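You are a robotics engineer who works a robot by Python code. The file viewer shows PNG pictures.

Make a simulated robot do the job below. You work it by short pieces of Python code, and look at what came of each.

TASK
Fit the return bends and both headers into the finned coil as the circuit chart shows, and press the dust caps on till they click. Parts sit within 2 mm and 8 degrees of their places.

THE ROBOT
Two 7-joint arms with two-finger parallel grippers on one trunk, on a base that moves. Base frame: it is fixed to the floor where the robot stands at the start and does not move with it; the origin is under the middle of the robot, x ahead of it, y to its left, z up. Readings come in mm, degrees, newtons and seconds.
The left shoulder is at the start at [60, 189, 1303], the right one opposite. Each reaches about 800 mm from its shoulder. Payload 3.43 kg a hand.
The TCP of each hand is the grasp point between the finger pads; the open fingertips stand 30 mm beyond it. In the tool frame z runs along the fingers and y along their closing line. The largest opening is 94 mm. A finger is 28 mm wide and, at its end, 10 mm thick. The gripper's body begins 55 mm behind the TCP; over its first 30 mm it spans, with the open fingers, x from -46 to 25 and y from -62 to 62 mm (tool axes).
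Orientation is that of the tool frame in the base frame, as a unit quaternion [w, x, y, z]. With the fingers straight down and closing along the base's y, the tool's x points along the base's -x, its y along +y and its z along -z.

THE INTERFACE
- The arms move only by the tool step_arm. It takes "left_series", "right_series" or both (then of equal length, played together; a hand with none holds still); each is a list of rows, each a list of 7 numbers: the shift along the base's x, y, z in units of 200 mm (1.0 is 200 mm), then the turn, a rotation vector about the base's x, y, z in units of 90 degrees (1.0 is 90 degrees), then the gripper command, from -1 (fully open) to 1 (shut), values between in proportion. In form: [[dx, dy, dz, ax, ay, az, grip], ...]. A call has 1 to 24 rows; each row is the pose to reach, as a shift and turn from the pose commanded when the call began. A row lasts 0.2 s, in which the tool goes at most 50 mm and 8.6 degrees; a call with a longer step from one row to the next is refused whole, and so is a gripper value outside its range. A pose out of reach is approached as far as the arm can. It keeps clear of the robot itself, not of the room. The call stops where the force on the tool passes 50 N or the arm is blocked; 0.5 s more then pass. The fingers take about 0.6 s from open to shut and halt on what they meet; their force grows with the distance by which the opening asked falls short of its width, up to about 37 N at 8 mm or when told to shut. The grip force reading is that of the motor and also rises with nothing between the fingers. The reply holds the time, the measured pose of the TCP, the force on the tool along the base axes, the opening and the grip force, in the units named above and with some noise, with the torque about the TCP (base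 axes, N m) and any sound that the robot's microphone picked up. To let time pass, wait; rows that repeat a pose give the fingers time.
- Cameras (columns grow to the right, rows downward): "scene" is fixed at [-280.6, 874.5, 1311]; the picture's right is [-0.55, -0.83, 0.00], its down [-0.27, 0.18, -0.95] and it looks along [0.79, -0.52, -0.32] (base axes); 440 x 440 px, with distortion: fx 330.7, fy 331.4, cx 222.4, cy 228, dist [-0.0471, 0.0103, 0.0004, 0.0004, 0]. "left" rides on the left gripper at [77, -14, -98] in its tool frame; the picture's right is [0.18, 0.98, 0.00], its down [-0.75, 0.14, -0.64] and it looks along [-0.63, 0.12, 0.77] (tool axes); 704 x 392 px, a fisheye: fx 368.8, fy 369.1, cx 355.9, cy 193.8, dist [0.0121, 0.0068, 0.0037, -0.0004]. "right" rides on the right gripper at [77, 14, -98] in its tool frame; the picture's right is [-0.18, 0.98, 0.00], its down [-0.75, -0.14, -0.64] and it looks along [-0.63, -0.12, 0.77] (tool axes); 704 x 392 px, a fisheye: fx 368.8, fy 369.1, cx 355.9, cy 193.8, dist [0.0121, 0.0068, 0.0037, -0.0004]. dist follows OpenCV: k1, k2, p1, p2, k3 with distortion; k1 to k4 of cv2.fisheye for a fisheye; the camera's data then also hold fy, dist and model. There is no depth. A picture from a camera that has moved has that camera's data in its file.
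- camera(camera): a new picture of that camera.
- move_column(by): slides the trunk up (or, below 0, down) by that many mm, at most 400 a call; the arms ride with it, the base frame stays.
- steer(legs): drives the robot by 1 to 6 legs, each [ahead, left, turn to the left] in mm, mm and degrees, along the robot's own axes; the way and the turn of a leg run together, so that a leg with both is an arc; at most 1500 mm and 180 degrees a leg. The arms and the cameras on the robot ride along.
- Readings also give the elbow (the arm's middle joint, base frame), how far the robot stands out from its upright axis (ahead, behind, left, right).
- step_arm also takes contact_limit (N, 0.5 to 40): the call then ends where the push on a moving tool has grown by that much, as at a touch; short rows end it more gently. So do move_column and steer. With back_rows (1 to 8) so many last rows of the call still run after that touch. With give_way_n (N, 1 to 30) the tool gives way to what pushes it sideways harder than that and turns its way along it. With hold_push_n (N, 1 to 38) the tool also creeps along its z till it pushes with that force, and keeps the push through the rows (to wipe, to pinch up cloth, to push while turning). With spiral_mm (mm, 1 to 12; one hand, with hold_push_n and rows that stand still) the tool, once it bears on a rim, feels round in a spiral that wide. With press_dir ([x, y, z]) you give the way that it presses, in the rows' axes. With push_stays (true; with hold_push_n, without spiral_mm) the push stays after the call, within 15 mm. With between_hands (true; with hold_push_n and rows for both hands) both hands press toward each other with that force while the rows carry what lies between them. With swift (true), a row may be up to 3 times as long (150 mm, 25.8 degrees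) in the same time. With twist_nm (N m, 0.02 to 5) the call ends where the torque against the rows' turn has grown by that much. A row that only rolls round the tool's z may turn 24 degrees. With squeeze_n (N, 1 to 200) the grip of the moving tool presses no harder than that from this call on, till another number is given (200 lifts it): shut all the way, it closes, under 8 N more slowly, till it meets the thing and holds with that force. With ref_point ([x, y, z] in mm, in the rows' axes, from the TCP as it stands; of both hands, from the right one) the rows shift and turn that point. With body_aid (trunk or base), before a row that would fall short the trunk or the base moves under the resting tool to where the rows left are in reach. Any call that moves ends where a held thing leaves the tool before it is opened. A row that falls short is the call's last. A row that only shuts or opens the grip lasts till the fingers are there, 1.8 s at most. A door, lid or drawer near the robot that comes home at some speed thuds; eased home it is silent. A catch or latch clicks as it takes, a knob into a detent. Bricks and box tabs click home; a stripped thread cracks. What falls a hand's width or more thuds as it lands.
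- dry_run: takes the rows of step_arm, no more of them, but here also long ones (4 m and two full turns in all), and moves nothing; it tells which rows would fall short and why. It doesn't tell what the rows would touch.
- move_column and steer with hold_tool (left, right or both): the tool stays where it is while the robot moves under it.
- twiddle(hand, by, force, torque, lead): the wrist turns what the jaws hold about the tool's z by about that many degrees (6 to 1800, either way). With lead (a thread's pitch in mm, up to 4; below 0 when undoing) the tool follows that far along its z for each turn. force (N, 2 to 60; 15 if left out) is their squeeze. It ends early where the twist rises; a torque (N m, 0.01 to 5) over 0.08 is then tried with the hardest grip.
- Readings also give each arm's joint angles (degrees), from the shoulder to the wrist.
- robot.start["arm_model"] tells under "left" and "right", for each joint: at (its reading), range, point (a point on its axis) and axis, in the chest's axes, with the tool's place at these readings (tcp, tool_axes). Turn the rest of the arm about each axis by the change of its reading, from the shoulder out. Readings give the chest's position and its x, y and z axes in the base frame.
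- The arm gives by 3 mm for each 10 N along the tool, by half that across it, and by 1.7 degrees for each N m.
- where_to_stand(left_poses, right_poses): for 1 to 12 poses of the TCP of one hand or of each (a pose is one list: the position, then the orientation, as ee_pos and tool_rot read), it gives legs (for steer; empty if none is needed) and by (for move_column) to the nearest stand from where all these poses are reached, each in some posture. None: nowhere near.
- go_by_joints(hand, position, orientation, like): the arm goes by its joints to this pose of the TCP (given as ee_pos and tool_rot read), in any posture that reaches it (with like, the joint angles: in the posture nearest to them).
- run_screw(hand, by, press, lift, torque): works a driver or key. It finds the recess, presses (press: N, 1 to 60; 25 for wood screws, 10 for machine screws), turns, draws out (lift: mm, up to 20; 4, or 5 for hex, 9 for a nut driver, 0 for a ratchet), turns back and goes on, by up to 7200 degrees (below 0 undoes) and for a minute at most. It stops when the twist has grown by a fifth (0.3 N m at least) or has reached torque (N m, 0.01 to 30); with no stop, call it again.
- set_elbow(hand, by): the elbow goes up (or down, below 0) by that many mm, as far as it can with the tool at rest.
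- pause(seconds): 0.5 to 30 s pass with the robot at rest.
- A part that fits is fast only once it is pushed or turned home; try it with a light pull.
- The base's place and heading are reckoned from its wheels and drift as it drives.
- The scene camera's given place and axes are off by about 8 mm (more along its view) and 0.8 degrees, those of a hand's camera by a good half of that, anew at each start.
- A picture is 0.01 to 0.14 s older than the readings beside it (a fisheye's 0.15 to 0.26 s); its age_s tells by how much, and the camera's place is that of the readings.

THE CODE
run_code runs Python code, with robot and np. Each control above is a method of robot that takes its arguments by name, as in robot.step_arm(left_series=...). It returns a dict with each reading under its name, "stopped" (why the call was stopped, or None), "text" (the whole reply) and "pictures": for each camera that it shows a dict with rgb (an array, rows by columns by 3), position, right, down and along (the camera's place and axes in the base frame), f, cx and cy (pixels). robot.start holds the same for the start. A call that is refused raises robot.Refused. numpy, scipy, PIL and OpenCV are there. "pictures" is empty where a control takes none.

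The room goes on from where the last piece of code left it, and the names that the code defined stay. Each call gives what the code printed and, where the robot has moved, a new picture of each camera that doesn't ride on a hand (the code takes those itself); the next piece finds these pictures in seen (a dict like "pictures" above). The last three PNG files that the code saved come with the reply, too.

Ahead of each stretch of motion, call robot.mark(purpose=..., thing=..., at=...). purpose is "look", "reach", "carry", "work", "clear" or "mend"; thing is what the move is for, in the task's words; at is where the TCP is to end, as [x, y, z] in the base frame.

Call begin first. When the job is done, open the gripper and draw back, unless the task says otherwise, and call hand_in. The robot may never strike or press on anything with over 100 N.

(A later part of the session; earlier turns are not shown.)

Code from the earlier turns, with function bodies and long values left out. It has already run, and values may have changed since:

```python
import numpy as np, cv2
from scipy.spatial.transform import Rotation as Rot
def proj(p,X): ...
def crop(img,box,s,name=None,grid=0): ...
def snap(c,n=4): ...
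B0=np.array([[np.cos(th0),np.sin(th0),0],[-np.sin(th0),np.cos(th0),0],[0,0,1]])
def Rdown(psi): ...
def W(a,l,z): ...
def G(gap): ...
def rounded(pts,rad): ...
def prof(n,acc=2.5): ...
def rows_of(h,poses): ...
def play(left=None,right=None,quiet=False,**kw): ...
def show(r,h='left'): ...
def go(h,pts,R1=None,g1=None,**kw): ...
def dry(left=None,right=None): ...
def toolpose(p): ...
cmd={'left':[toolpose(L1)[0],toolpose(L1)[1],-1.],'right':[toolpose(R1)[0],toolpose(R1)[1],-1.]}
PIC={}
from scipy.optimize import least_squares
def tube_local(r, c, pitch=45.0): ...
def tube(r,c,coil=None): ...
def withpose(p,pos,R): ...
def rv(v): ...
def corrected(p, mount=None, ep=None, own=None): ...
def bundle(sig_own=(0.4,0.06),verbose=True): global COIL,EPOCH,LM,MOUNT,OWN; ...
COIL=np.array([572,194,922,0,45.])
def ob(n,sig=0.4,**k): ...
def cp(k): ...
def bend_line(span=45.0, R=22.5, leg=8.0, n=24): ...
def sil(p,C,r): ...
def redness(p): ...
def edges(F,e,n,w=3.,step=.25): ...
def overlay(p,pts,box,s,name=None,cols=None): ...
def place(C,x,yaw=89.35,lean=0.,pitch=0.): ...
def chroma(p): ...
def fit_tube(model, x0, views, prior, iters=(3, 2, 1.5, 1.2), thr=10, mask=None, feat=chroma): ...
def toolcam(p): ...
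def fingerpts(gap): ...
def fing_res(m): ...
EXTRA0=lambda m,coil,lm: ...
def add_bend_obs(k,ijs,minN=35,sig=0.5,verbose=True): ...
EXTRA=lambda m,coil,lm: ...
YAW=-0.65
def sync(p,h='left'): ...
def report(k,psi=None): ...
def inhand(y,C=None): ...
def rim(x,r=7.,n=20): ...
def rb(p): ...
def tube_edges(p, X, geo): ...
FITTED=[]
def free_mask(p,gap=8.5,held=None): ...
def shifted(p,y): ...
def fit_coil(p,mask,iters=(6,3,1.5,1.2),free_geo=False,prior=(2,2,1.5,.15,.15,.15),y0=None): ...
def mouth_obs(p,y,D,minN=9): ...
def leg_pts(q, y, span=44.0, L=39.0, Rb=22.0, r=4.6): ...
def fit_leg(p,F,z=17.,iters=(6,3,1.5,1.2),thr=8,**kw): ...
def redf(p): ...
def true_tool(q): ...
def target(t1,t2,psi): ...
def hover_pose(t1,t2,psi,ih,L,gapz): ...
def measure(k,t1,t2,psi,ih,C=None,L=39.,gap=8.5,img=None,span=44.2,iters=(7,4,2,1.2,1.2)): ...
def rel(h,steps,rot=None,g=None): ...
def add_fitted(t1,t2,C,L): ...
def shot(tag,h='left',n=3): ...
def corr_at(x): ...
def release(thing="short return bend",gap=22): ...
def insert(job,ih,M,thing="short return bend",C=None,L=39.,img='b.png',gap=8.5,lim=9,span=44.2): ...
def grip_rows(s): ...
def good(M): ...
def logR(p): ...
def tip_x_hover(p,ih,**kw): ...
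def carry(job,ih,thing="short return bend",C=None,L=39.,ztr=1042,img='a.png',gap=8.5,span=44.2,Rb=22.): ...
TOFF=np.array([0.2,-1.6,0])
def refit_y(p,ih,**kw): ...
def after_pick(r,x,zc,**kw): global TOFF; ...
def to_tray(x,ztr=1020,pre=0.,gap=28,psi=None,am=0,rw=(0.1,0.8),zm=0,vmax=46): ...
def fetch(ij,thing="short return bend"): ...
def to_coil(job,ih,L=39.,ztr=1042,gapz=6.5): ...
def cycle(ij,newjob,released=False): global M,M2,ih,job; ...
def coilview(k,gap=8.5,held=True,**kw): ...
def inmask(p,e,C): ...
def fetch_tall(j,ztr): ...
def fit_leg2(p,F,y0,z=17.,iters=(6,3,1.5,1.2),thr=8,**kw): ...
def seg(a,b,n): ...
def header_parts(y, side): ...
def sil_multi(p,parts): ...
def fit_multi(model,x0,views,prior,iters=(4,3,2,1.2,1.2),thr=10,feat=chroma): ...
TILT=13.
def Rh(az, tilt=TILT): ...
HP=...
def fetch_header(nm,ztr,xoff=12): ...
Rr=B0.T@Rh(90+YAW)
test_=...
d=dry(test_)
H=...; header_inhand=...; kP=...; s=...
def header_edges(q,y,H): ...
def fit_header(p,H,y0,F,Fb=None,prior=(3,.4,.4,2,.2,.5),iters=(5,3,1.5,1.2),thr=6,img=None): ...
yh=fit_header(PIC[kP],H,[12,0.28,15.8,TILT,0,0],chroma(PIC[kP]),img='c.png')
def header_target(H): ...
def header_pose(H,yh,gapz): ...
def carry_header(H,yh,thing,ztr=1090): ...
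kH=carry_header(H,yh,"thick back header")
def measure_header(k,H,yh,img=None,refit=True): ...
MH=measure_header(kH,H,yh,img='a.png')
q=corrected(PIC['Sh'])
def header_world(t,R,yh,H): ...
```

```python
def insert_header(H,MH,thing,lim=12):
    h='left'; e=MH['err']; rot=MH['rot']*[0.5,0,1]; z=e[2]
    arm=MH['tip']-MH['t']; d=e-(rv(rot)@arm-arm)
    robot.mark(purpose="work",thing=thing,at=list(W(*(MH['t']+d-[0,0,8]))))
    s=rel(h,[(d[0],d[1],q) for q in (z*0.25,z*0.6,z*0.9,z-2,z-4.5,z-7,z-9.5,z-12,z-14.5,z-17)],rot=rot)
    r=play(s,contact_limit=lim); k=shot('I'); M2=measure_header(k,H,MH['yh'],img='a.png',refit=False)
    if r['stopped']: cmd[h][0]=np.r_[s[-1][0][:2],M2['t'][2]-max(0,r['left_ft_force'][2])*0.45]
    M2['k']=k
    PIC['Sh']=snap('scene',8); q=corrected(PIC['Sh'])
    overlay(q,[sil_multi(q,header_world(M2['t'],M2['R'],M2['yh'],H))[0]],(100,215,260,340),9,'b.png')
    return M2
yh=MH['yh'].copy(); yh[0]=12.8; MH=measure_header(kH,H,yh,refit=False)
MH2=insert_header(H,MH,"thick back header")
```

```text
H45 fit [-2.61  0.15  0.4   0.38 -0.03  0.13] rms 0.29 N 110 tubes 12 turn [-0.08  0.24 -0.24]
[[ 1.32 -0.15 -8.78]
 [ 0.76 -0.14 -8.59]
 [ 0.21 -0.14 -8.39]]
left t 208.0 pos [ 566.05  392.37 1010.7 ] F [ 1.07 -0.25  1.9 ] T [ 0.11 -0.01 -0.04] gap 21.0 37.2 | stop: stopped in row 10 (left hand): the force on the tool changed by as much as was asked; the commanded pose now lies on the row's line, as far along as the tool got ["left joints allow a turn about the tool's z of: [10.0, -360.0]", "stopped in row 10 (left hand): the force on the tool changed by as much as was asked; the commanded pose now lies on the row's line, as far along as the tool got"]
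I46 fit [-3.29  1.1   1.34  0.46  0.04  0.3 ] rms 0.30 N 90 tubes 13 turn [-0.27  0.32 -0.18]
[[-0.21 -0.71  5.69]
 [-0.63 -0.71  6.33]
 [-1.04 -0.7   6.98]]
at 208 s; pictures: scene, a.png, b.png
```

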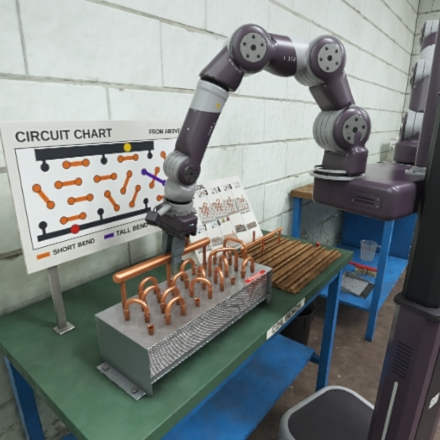

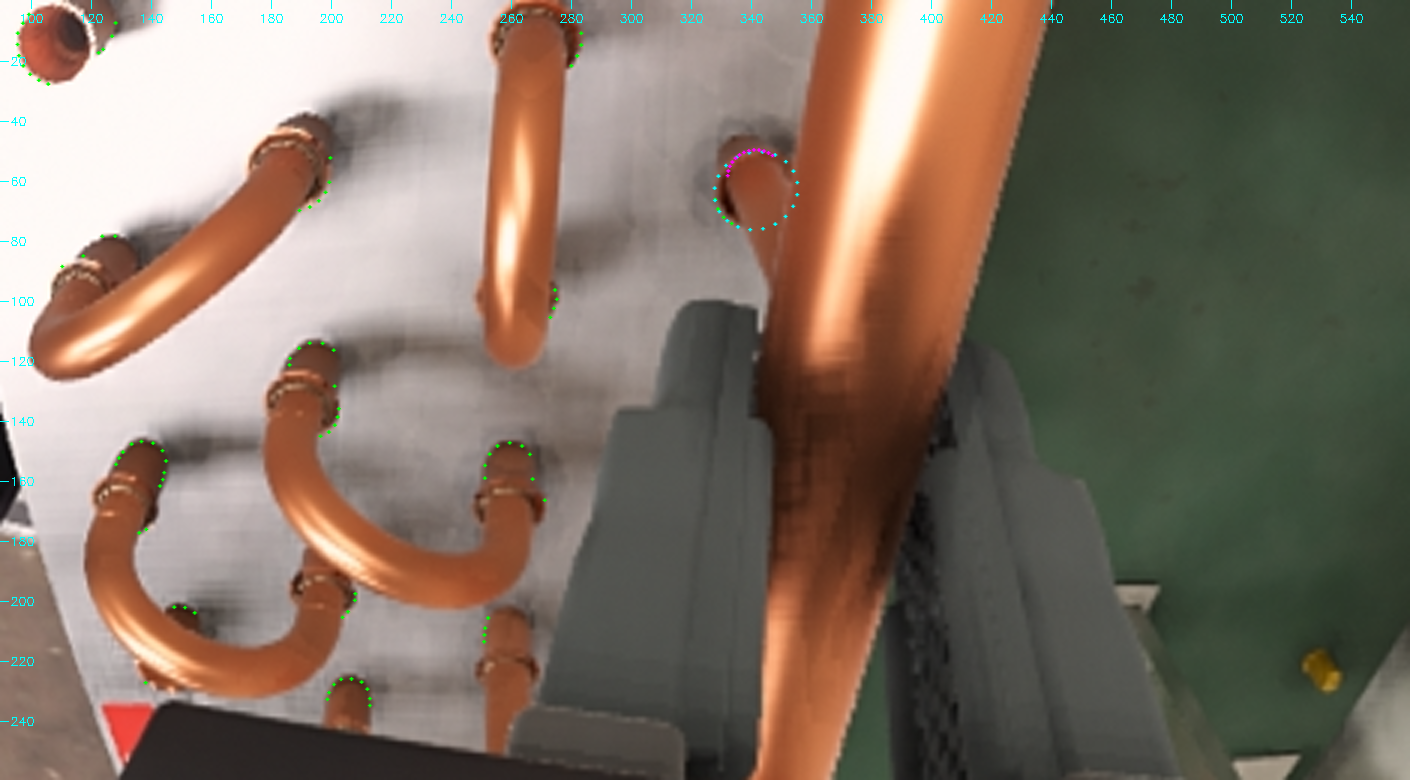

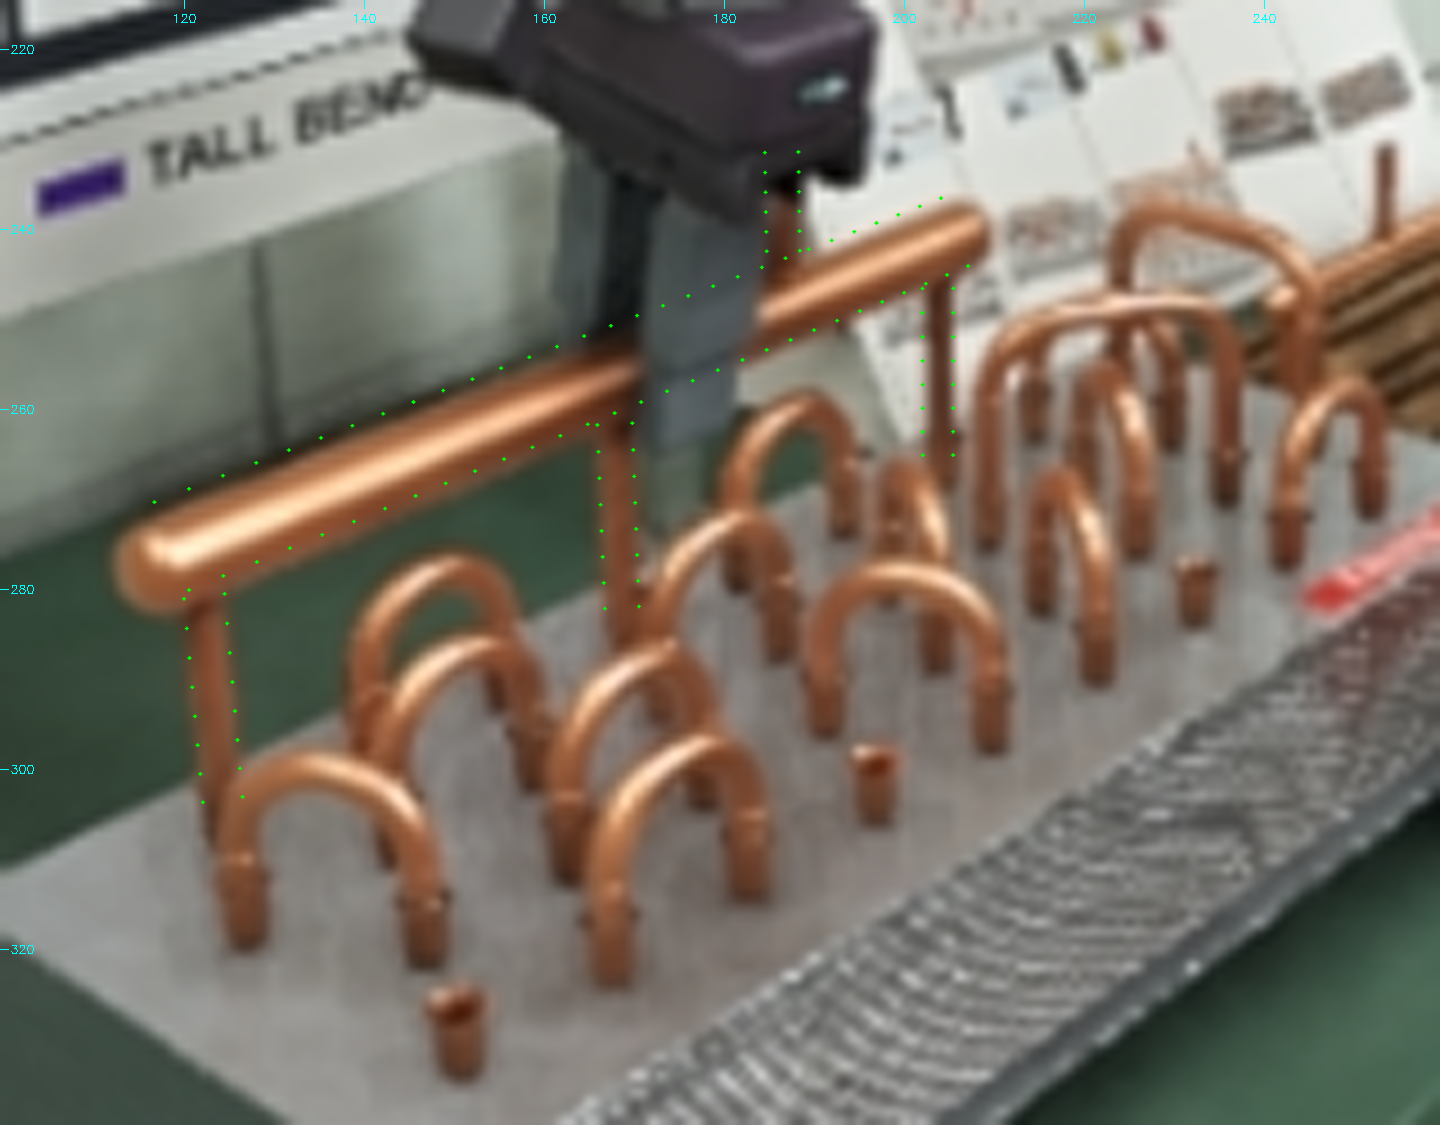

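```python
robot.mark(purpose="work",thing="thick back header",at=list(cmd['left'][0]-[0,0,2]))
r=play(rel('left',[(0,0,-4),(0,0,-7.5)]+[(0,0,-9)]*3))
k=shot('I'); MH3=measure_header(k,H,MH2['yh'],img='a.png',refit=True)
```

```text
left t 209.0 pos [ 565.54  392.43 1010.6 ] F [ 0.82  1.2  18.4 ] T [-0.16 -0.12 -0.06] gap 21.0 37.3 | stop: None ["left joints allow a turn about the tool's z of: [10.0, -360.0]"]
header in hand [12.39  0.36 15.82 10.99  0.02 -0.08] r 10.99 tip [ 12.4  -13.27  86.01] rms 0.26 [17, 7, 8]
I47 fit [-2.57  0.54  1.93  0.32  0.01  0.28] rms 0.31 N 101 tubes 13 turn [-0.17  1.13 -0.21]
[[-0.6  -0.27  6.32]
 [-1.07 -0.27  6.74]
 [-1.55 -0.26  7.15]]
at 209 s; pictures: scene, c.png, a.png
```

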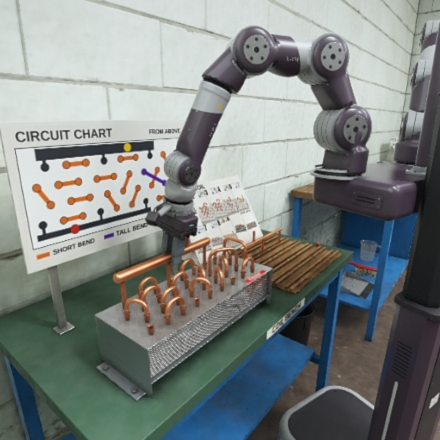

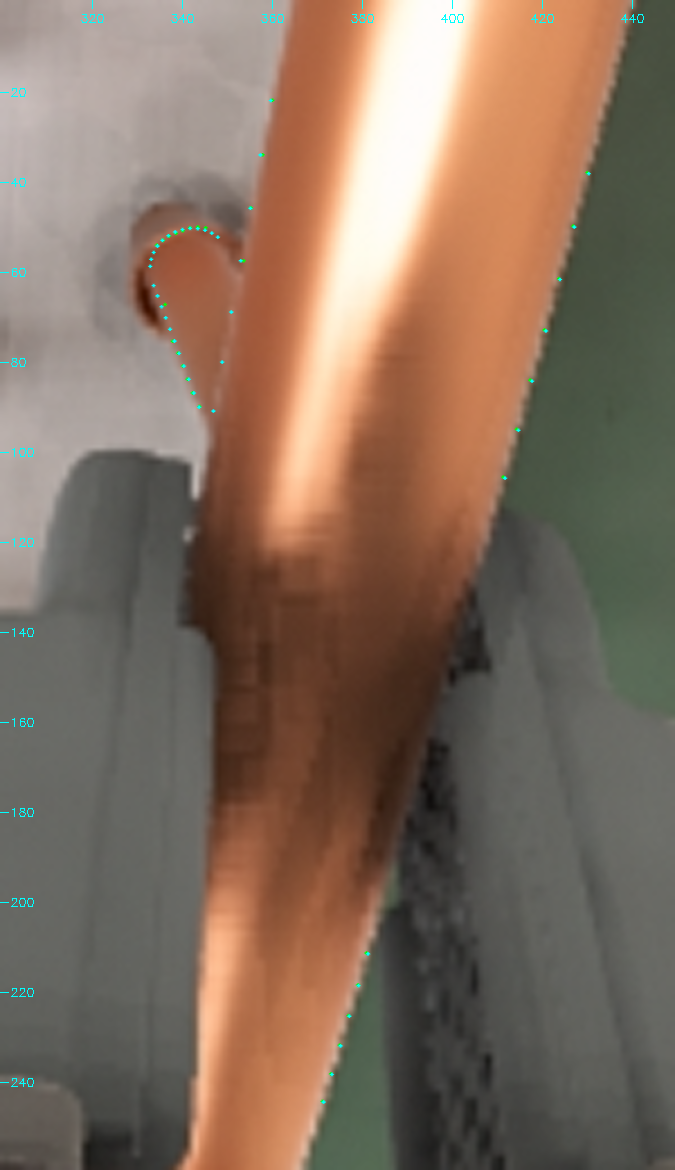

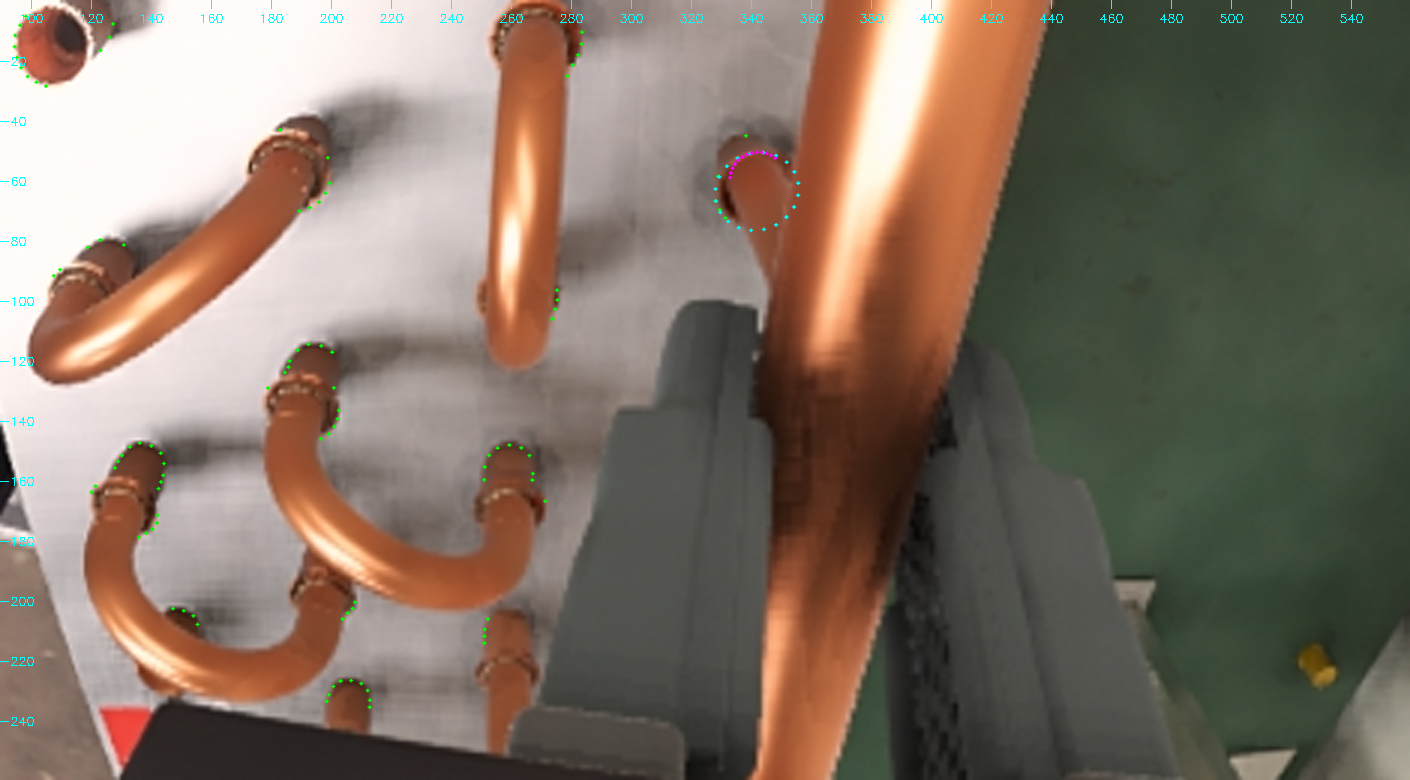

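```python
def add_header(H):
    mid,az=header_target(H); R=Rdown(az); c=mid+[0,0,H['L']-8]
    FITTED.append((seg([-140,0,0],[140,0,0],40)@R.T+c,H['r']+1,()))
    for i in (-1,0,1): FITTED.append((seg([i*132.4,0,0],[i*132.4,0,H['L']],12)@R.T+c,5,()))
    FITTED.append((seg([H['stub'],0,0],[H['stub'],0,-45],8)@R.T+c,5,()))
add_header(H)
def fetch_header(nm,ztr,xoff=12):
    H=HP[nm]; R=Rh(90+YAW); x=H['c']-R@np.array([xoff,0.28,H['zh']])-TOFF; p=B0@cmd['left'][0]
    pre=x-R[:,2]*75; up=p-(B0@cmd['left'][1])[:,2]*(ztr+8-p[2])
    pts=[W(*up),W(0.5*(p[0]+pre[0]),150,ztr),W(*pre),W(*x)]
    s=grip_rows(go('left',pts,B0.T@R,G(H['gap']),rad=[30,100,42],rw=(0.15,0.8),gw=(0.2,0.6)))
    return s,x
robot.mark(purpose="clear",thing="thick back header",at=list(cmd['left'][0]+[0,0,8.5]))
s=rel('left',[(0,0,5),(0,0,8.3),(0,0,8.3)]); s+=[(s[-1][0],s[-1][1],G(36))]
r=play(s)
kR=shot('R'); 
TOFF=TOFF+[-1.0,-0.7,0]
s,x=fetch_header('thin',1088); d=dry(s); print(len(s),d)
if 'every row' in d:
    robot.mark(purpose="reach",thing="thin front header",at=list(W(*x)))
    r=play(s); print(r['left_joint angles'])
    kP=shot('P'); report(kP); H=HP['thin']
    t,R=true_tool(corrected(PIC[kP])); z_in=(R.T@(H['c']-t))[2]; print(z_in)
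    yh=fit_header(PIC[kP],H,[12,0.28,z_in,TILT,0,0],chroma(PIC[kP]),img='c.png',iters=(7,4,2,1.2))
```

```text
left t 210.1 pos [ 565.45  391.51 1007.9 ] F [ 1.08  0.06 -0.1 ] T [0.   0.   0.03] gap 36.2 0.2 | stop: None ["left joints allow a turn about the tool's z of: [10.0, -360.0]"]
20 every row is in reach
left t 215.1 pos [ 620.99 -157.59  891.3 ] F [-3.13 -2.43  2.  ] T [0.04 0.27 0.  ] gap 12.2 36.8 | stop: None ["left joints allow a turn about the tool's z of: [40.0, -360.0]"]
[-22.9, 71.0, 3.5, 97.1, 81.6, -8.0, -131.2]
P49 tool [ 622.26 -157.88  890.2 ] off cmd [-1.79 -2.18 -0.87] [-0.21  0.52  0.27]
17.102491664234513
header in hand [ 9.63  0.56 17.1   7.41 -0.03  0.18] r 6.23 tip [ 9.61 -7.97 82.65] rms 0.27 [13, 11, 7]
at 215 s; pictures: scene, c.png
```

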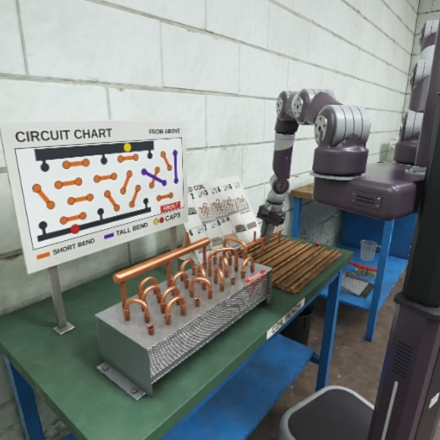

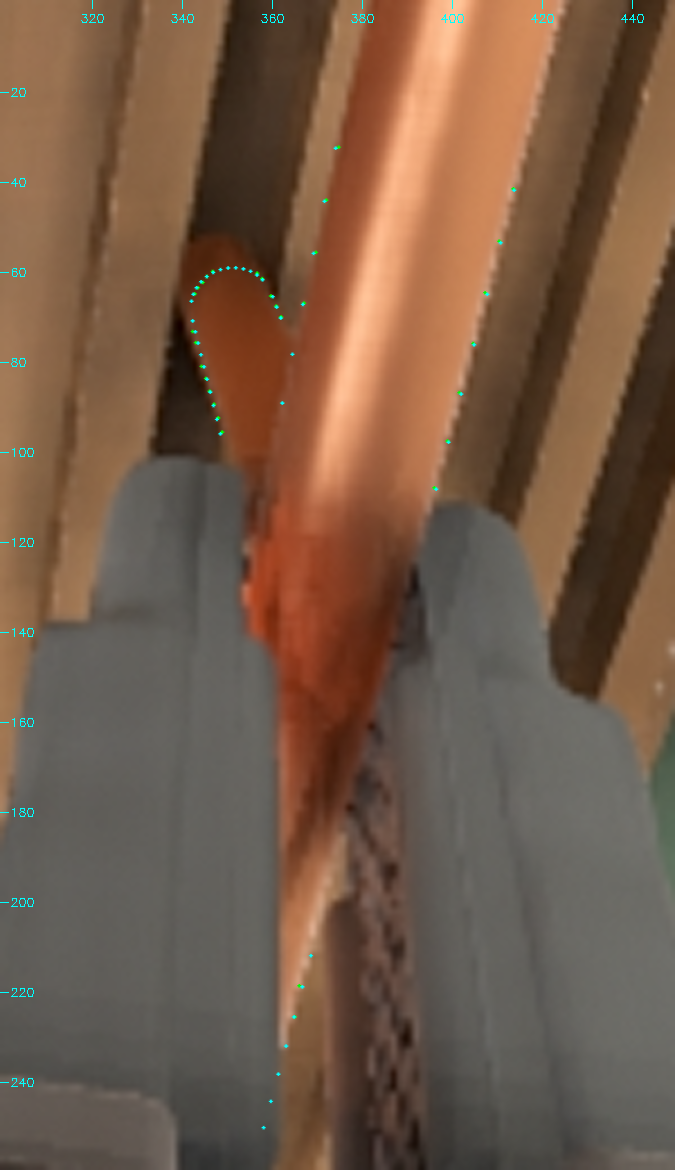

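```python
yh=fit_header(PIC[kP],H,[12.5,0.5,z_in,9.,0,0],chroma(PIC[kP]),img='c.png',iters=(4,3,2,1.2))
yh0=yh.copy(); yh0[3]-=0.7; yh0[5]=0
def carry_header(H,yh,thing,ztr=1090):
    x,R=header_pose(H,yh,8); x=x-corr_at(x)+[0.8,0,0]; p=B0@cmd['left'][0]
    for am in (520,560,490):
        s=go('left',[W(p[0],p[1],ztr-40),W(am,110,ztr),W(x[0],x[1],ztr),W(*x)],B0.T@R,rad=[60,90,28],vmax=40,rw=(0.1,0.7))
        d=dry(s); print(len(s),d)
        if 'every row' in d: return s,x
    return None,x
s,x=carry_header(H,yh0,"thin front header",ztr=1092); print(x)
if s:
    for p_,R_,g_ in s: 
        R_=B0@R_; _,Ri,c=header_inhand(yh0,H); print(np.round(B0@p_+R_@(c+Ri@[0,0,H['L']])),end=' ')
```

```text
header in hand [13.09  0.54 17.21  9.64 -0.02  0.26] r 6.25 tip [ 13.12 -10.53  82.37] rms 0.23 [15, 17, 8]
23 left hand would fall short: row 4, 5, 6 (row 4: joint 7 at its end (1 is at the shoulder); short by 8.0 mm and 0.0 degrees; another posture of the arm reaches the last pose; with body_aid the robot looks for a place from which the rows are in reach)
23 left hand would fall short: row 4, 5, 6, 7 (row 4: joint 7 at its end (1 is at the shoulder); short by 8.0 mm and 0.0 degrees; another posture of the arm reaches the last pose; with body_aid the robot looks for a place from which the rows are in reach)
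23 left hand would fall short: row 4, 5, 6 (row 4: joint 7 at its end (1 is at the shoulder); short by 9.0 mm and 0.0 degrees; another posture of the arm reaches the last pose; with body_aid the robot looks for a place from which the rows are in reach)
[ 453.33  414.21 1021.23]
at 215 s; pictures: scene, c.png
```

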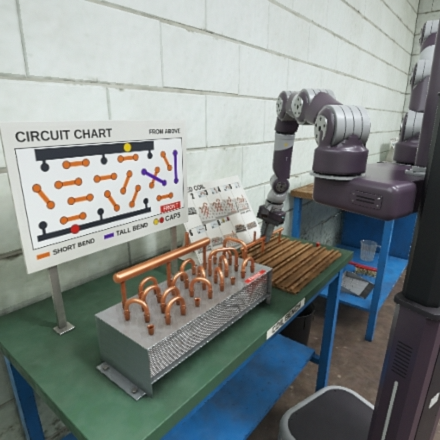

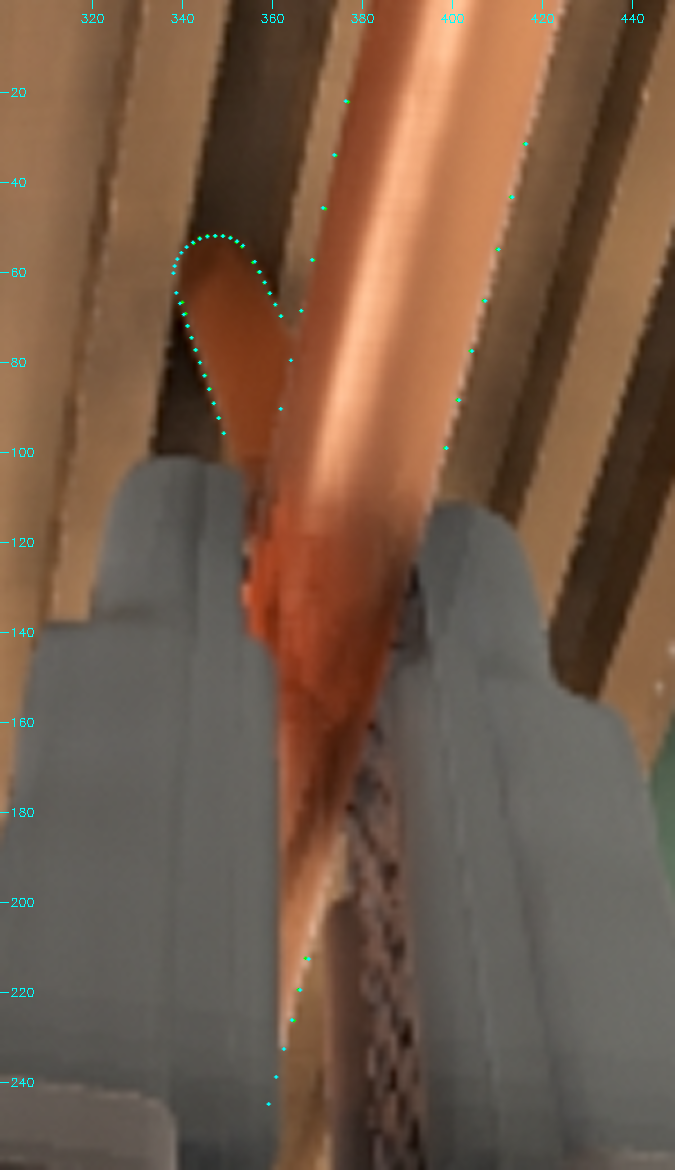

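```python
x,R=header_pose(H,yh0,8); x=x-corr_at(x)+[0.8,0,0]; p=B0@cmd['left'][0]; ztr=1092
cands={}
for nm,pts,rad in [('A',[(p[0],p[1],935),(520,-110,1060),(490,40,ztr)],[25,70,70,28]),('B',[(p[0],p[1],930),(480,-110,1070),(470,60,ztr)],[22,70,70,28]),('C',[(p[0],p[1],940),(540,-70,1080),(500,110,ztr)],[28,70,70,28]),('D',[(p[0],p[1],930),(450,-110,1070),(450,100,ztr)],[22,70,70,28])]:
    s=go('left',[W(*q) for q in pts]+[W(x[0],x[1],ztr),W(*x)],B0.T@R,rad=rad,vmax=42,rw=(0.1,0.7)); cands[nm]=s
    print(nm,len(s),dry(s)[:150])
```

```text
A 22 every row is in reach
B 22 every row is in reach
C 21 every row is in reach
D 23 left hand would fall short: row 12, 13, 14, 15, 16, 17, 18, 19, 20, 21, 22, 23 (row 12: the arm would meet the robot's body; short by 34.0 mm and 0.0
at 215 s; pictures: scene
```

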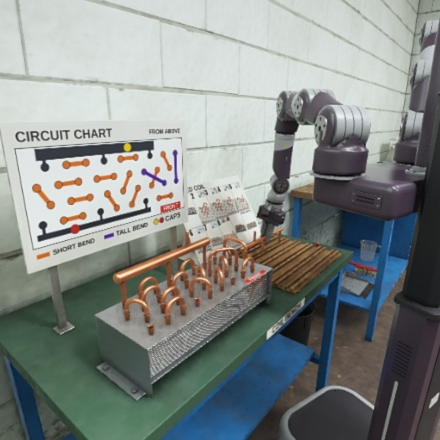

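```python
s=cands['A']; _,Ri,c=header_inhand(yh0,H)
print([tuple(np.round(B0@p_+B0@R_@(c+Ri@[132,0,H['L']])).tolist()) for p_,R_,g_ in s[3:12]])
robot.mark(purpose="carry",thing="thin front header",at=list(W(x[0],x[1],x[2]-16)))
r=play(s); print(r['left_joint angles'])
kH=shot('H')
crop(PIC[kH]['rgb'],(0,0,704,300),2,'b.png',20)
yh=fit_header(PIC[kH],H,yh0,0.5*chroma(PIC[kH])+0.5*(255-PIC[kH]['rgb'][...,2]),Fb=chroma(PIC[kH]),prior=(.7,.4,.2,3,.15,.5),iters=(5,3,1.5,1.2),thr=10)
MH=measure_header(kH,H,yh,img='a.png')
```

```text
[(589.0, 9.0, 907.0), (564.0, 21.0, 936.0), (541.0, 41.0, 963.0), (524.0, 71.0, 982.0), (514.0, 108.0, 993.0), (506.0, 147.0, 1000.0), (499.0, 186.0, 1006.0), (493.0, 226.0, 1008.0), (489.0, 265.0, 1009.0)]
left t 220.6 pos [ 452.93  414.82 1020.2 ] F [ 0.35  0.41 -1.2 ] T [ 0.01  0.03 -0.06] gap 11.9 36.8 | stop: None ["left joints allow a turn about the tool's z of: [0.0, -360.0]"]
[85.5, 2.9, 79.2, 66.6, 17.1, 28.9, -172.5]
header in hand [13.83  0.45 17.26  7.94 -0.03 -0.21] r 6.25 tip [13.76 -8.68 82.73] rms 0.29 [15, 14, 0]
header in hand [14.15  0.46 17.29  8.18 -0.03 -0.21] r 6.24 tip [14.08 -8.94 82.72] rms 0.28 [15, 14, 0]
H50 fit [-2.79 -0.79  1.37 -0.   -0.04  0.16] rms 0.28 N 81 tubes 8 turn [ 0.14  0.78 -0.24]
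[[-0.14  0.76 -6.47]
 [-0.69  0.77 -6.76]
 [-1.25  0.77 -7.06]]
at 221 s; pictures: scene, b.png, c.png, a.png
```

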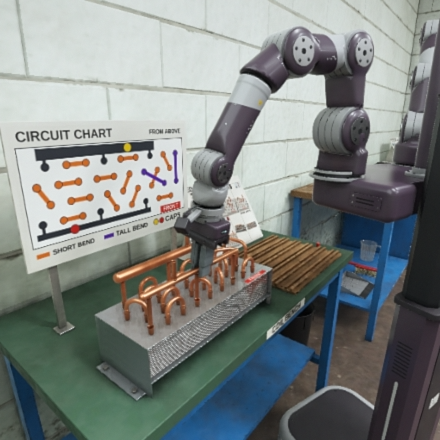

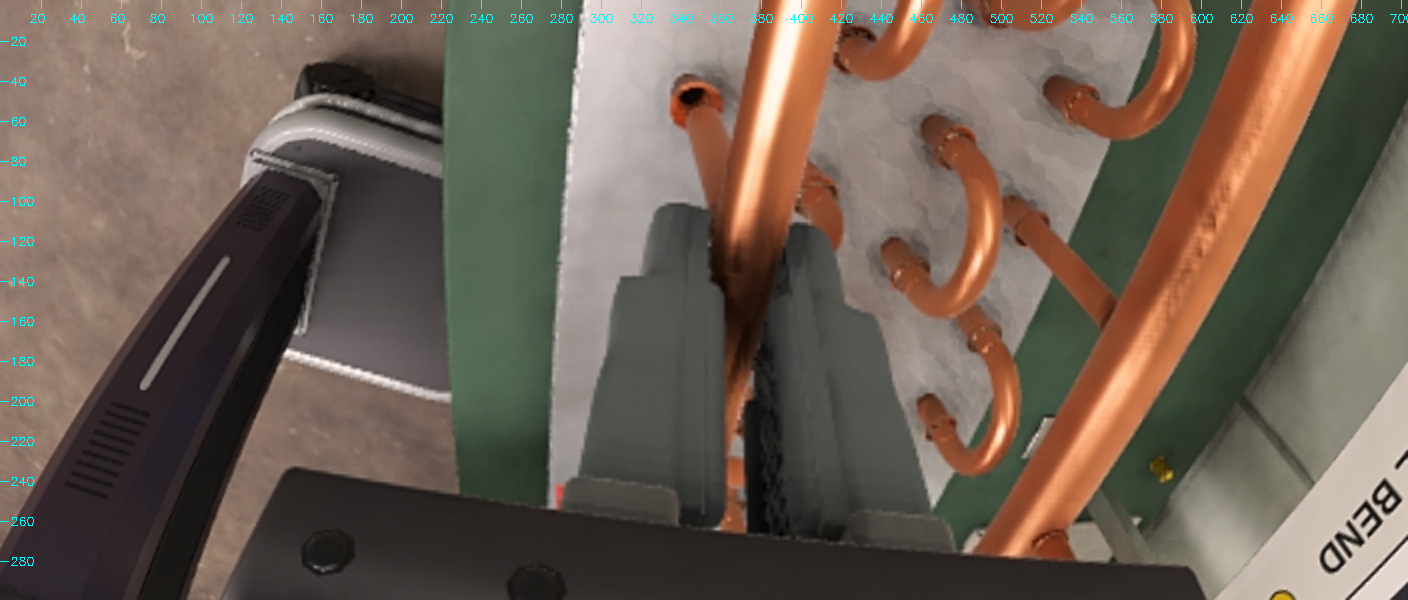

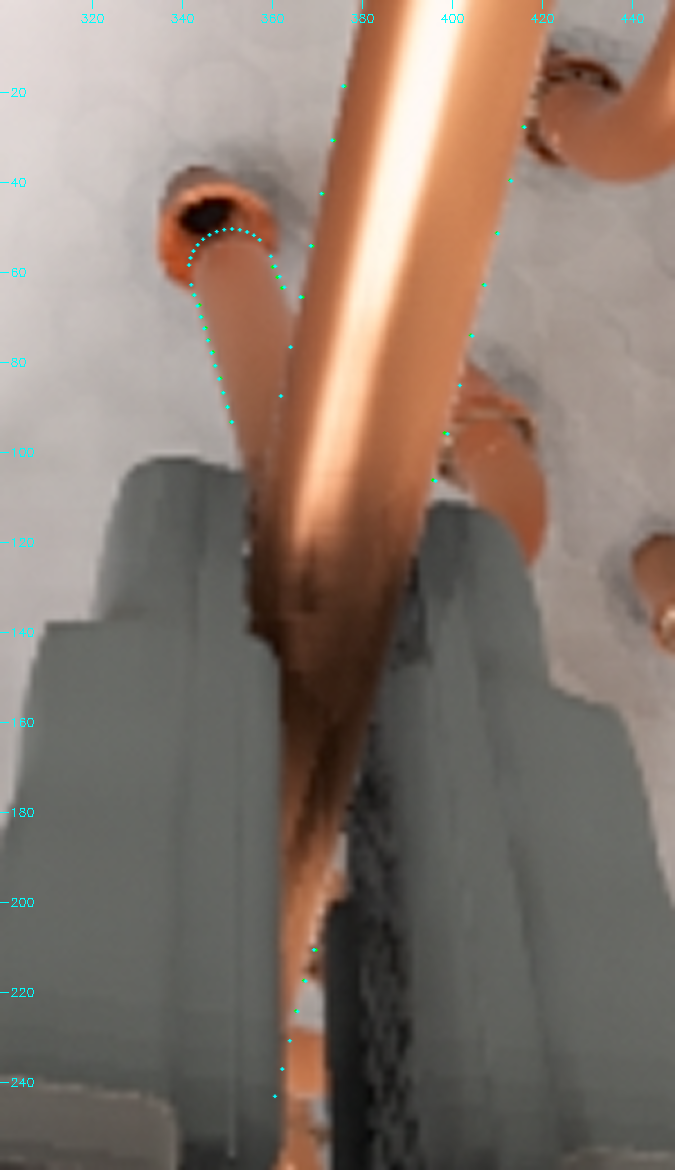

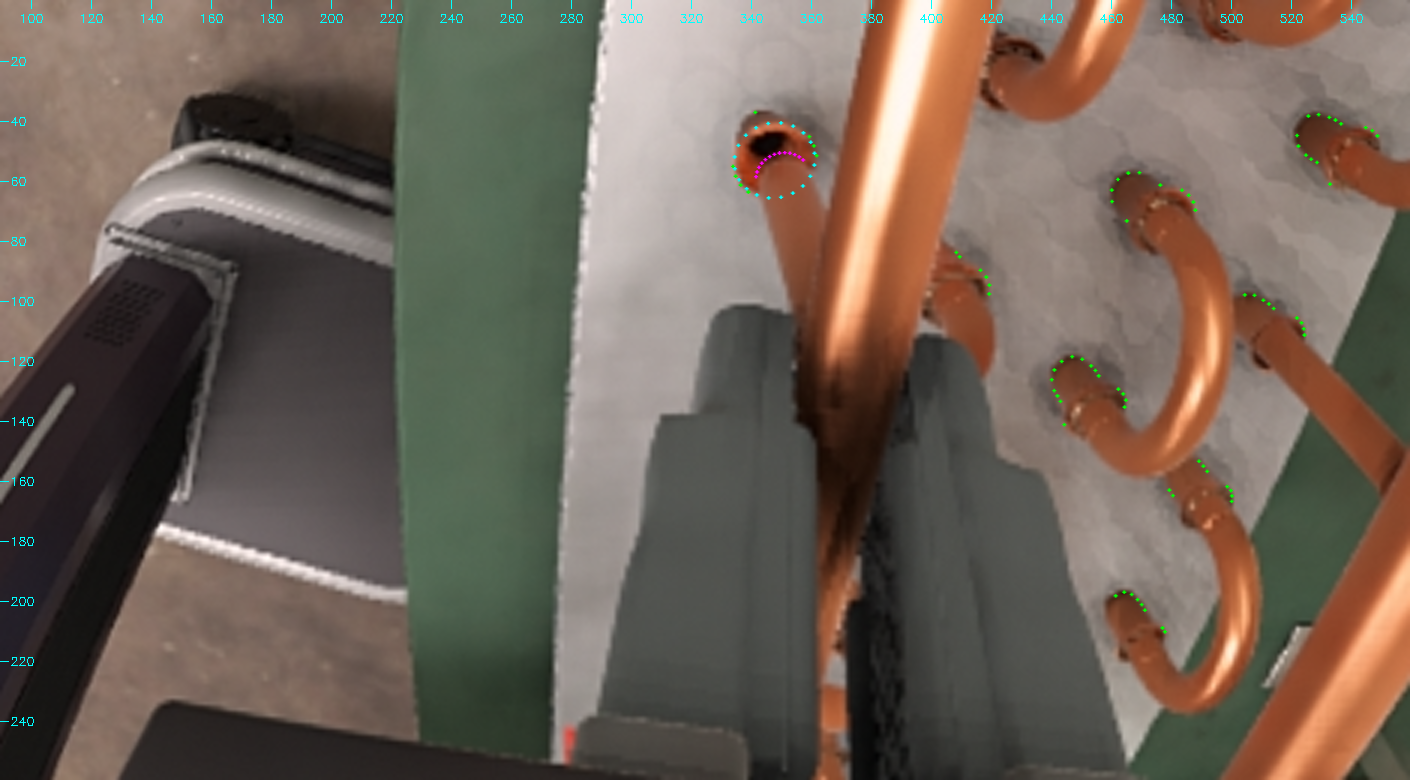

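```python
p=PIC[kH]; q=toolcam(p); yh=MH['yh'].copy()
e,n,kind,vis=header_edges(q,yh,H); off,gm,ok=edges(logR(p),e,n,3); print(off[kind==2],gm[kind==2])
yh2=fit_header(p,H,[13.2,*yh[1:]],0.5*chroma(p)+0.5*(255-p['rgb'][...,2]),Fb=chroma(p),prior=(.1,.4,.2,3,.15,.5),iters=(2,1.5,1.2),thr=10)
overlay(p,[header_edges(q,yh,H)[0][50:],header_edges(q,yh2,H)[0][50:]],(325,30,375,100),16,'a.png')
MH=measure_header(kH,H,yh2,refit=False)
e=MH['err']; rot=MH['rot']*[0.5,1,1]; arm=MH['tip']-MH['t']; d=e-(rv(rot)@arm-arm); print(d)
print(dry(rel('left',[(d[0],d[1],z) for z in (-2,-6,-12,-18,-24)],rot=rot)))
```

```text
[ 2.92 -2.18 -1.99 -1.53  1.47  0.46  0.85  1.51  2.6  -2.32 -2.24 -1.79  2.84] [ 1.14  4.12  5.6   8.62 29.72 38.74 37.72 36.58 11.71  5.75  4.88  3.64  5.46]
header in hand [13.21  0.5  17.35  7.63 -0.04 -0.32] r 6.26 tip [13.12 -8.27 82.86] rms 0.24 [11, 14, 0]
H50 fit [-2.79 -0.79  1.37 -0.   -0.04  0.16] rms 0.28 N 81 tubes 8 turn [ 0.16  1.33 -0.35]
[[-0.57  1.73 -6.38]
 [-1.36  1.73 -6.72]
 [-2.16  1.74 -7.07]]
[ 0.5   1.64 -6.65]
every row is in reach
at 221 s; pictures: scene, a.png
```

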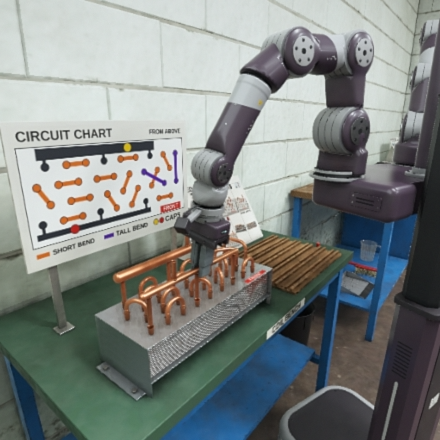

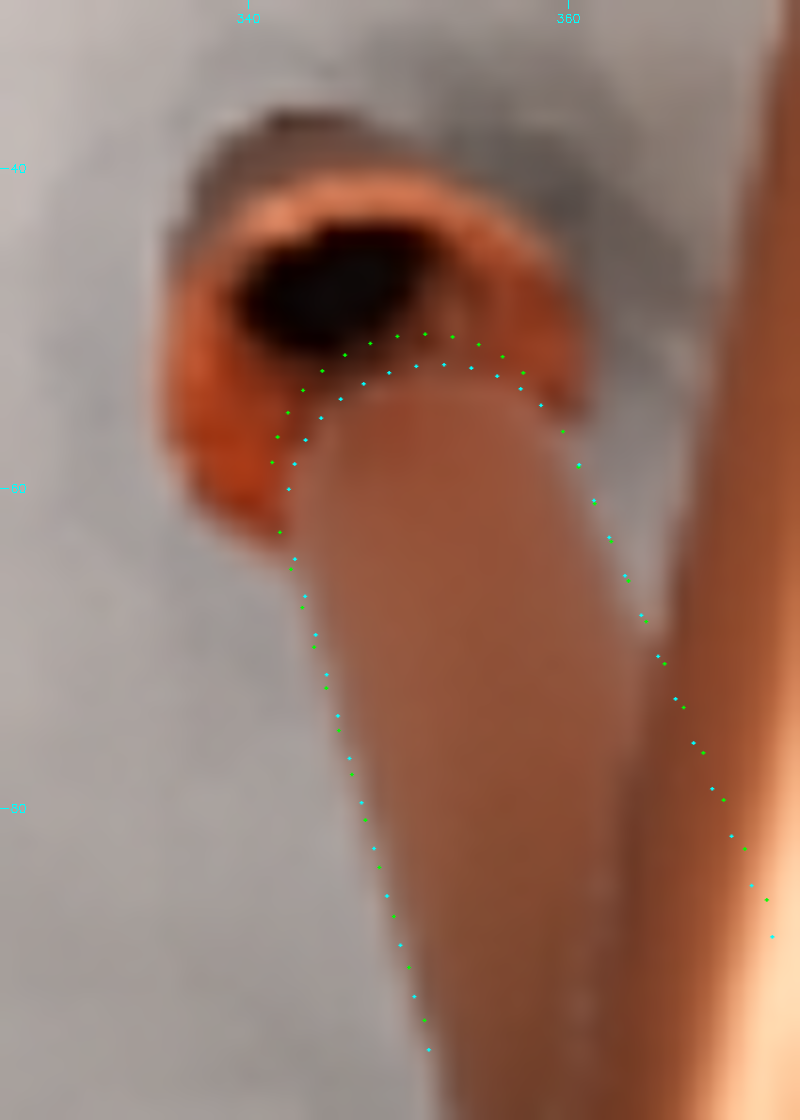

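```python
def bar_profile(k,H,y):
    p=PIC[k]; q=toolcam(p); _,Ri,c=header_inhand(y,H); xs=np.linspace(-64,40,27); C=np.c_[xs,0*xs,0*xs]@Ri.T+c
    e,n,_=sil(q,C,H['r']); out=[]
    for F in (255-p['rgb'][...,2],chroma(p),rb(p)):
        off,gm,ok=edges(F,e,n,2.5); d=np.linalg.norm(np.r_[C,C]-q['position'],axis=1); out.append(np.where(ok&(gm>12),off*np.sign(n[:,0])*d/369,np.nan))
    for i in range(27): print('%5.0f v%4.0f'%(xs[i]+y[0],e[i,1]),np.round([o[i] for o in out],2),np.round([o[i+27] for o in out],2), 'side',np.sign(n[i,0]))
y_=yh2.copy(); y_[5]=0; y_[1]=0.35; bar_profile(kH,H,y_)
```

```text
-51 v 244 [nan nan nan] [nan nan nan] side -1.0
  -47 v 238 [nan nan nan] [nan nan nan] side -1.0
  -43 v 232 [nan nan nan] [0.91  nan  nan] side -1.0
  -39 v 226 [nan nan nan] [nan nan nan] side -1.0
  -35 v 219 [nan nan nan] [-0.23  0.32  0.31] side -1.0
  -31 v 212 [nan nan nan] [-0.23 -0.03  0.27] side -1.0
  -27 v 205 [nan nan nan] [-0.84  0.11   nan] side -1.0
  -23 v 198 [nan nan nan] [-0.86  0.4   0.49] side -1.0
  -19 v 190 [nan nan nan] [-0.87   nan   nan] side -1.0
  -15 v 183 [nan nan nan] [-0.33 -0.    0.02] side -1.0
  -11 v 175 [nan nan nan] [  nan -0.11 -0.11] side -1.0
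   -7 v 166 [nan nan nan] [-0.5    nan -0.16] side -1.0
   -3 v 158 [nan nan nan] [  nan   nan -0.15] side -1.0
    1 v 149 [nan nan nan] [ 0.02   nan -0.05] side -1.0
    5 v 140 [nan nan nan] [-0.39   nan   nan] side -1.0
    9 v 130 [0.33  nan  nan] [-0.26   nan -0.16] side -1.0
   13 v 121 [ 0.08   nan -0.03] [  nan   nan -0.07] side -1.0
   17 v 111 [-0.72 -0.62 -0.62] [-0.58  0.05  0.04] side -1.0
   21 v 100 [0.49  nan  nan] [-0.14 -0.08  0.16] side -1.0
   25 v  90 [nan nan nan] [-0.45 -0.31   nan] side -1.0
   29 v  79 [nan nan nan] [-0.57   nan   nan] side -1.0
   33 v  68 [0.22 0.36 0.16] [-0.31 -0.14  0.19] side -1.0
   37 v  57 [ 0.04  0.04 -0.01] [-0.28 -0.14  0.19] side -1.0
   41 v  45 [ 0.13  0.16 -0.04] [-0.36 -0.14  0.21] side -1.0
   45 v  33 [0.04 0.09 0.  ] [-0.17 -0.15  0.17] side -1.0
   49 v  21 [-0.01  0.03 -0.06] [-0.57 -0.16   nan] side -1.0
   53 v   9 [0.05 0.1  0.02] [-0.58 -0.17  0.27] side -1.0
at 221 s; pictures: none, as the robot has not moved
```

```python
yh3=yh2.copy(); yh3[5]=-0.15; yh3[0]=13.1; yh3[1]=0.43; yh3[3]=7.55
MH=measure_header(kH,H,yh3,refit=False)
def insert_header(H,MH,thing,lim=12):
    h='left'; e=MH['err']; rot=MH['rot']*[0.5,1,1]; z=e[2]
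    arm=MH['tip']-MH['t']; d=e-(rv(rot)@arm-arm)
    robot.mark(purpose="work",thing=thing,at=list(W(*(MH['t']+d-[0,0,8]))))
    s=rel(h,[(d[0],d[1],q) for q in (z*0.15,z*0.45,z*0.8,z-1.5,z-4,z-6.5,z-9,z-11.5,z-14,z-16.5,z-19)],rot=rot)
    r=play(s,contact_limit=lim); k=shot('I'); M2=measure_header(k,H,MH['yh'],img='a.png',refit=False)
    if r['stopped']: cmd[h][0]=np.r_[s[-1][0][:2],M2['t'][2]-max(0,r['left_ft_force'][2])*0.45]
    M2['k']=k
    PIC['Sh']=snap('scene',8); q=corrected(PIC['Sh'])
    overlay(q,[sil_multi(q,header_world(M2['t'],M2['R'],M2['yh'],H))[0]],(100,215,260,345),9,'b.png')
    return M2
MH2=insert_header(H,MH,"thin front header",lim=16)
```

```text
H50 fit [-2.79 -0.79  1.37 -0.   -0.04  0.16] rms 0.28 N 81 tubes 8 turn [ 0.14  1.41 -0.18]
[[-0.97  1.82 -6.43]
 [-1.38  1.82 -6.71]
 [-1.79  1.83 -7.  ]]
left t 223.3 pos [ 452.55  415.9  1006.8 ] F [-0.1  -1.55  0.9 ] T [-0.06  0.09 -0.01] gap 11.9 36.8 | stop: stopped in row 11 (left hand): the force on the tool changed by as much as was asked; the commanded pose now lies on the row's line, as far along as the tool got ["left joints allow a turn about the tool's z of: [0.0, -360.0]", "stopped in row 11 (left hand): the force on the tool changed by as much as was asked; the commanded pose now lies on the row's line, as far along as the tool got"]
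I51 fit [-2.9   0.42 -0.87  0.04  0.05  0.06] rms 0.28 N 80 tubes 9 turn [-0.2  -0.15 -0.15]
[[ 0.56 -0.55  8.19]
 [ 0.22 -0.54  8.65]
 [-0.13 -0.54  9.1 ]]
at 223 s; pictures: scene, a.png, b.png
```

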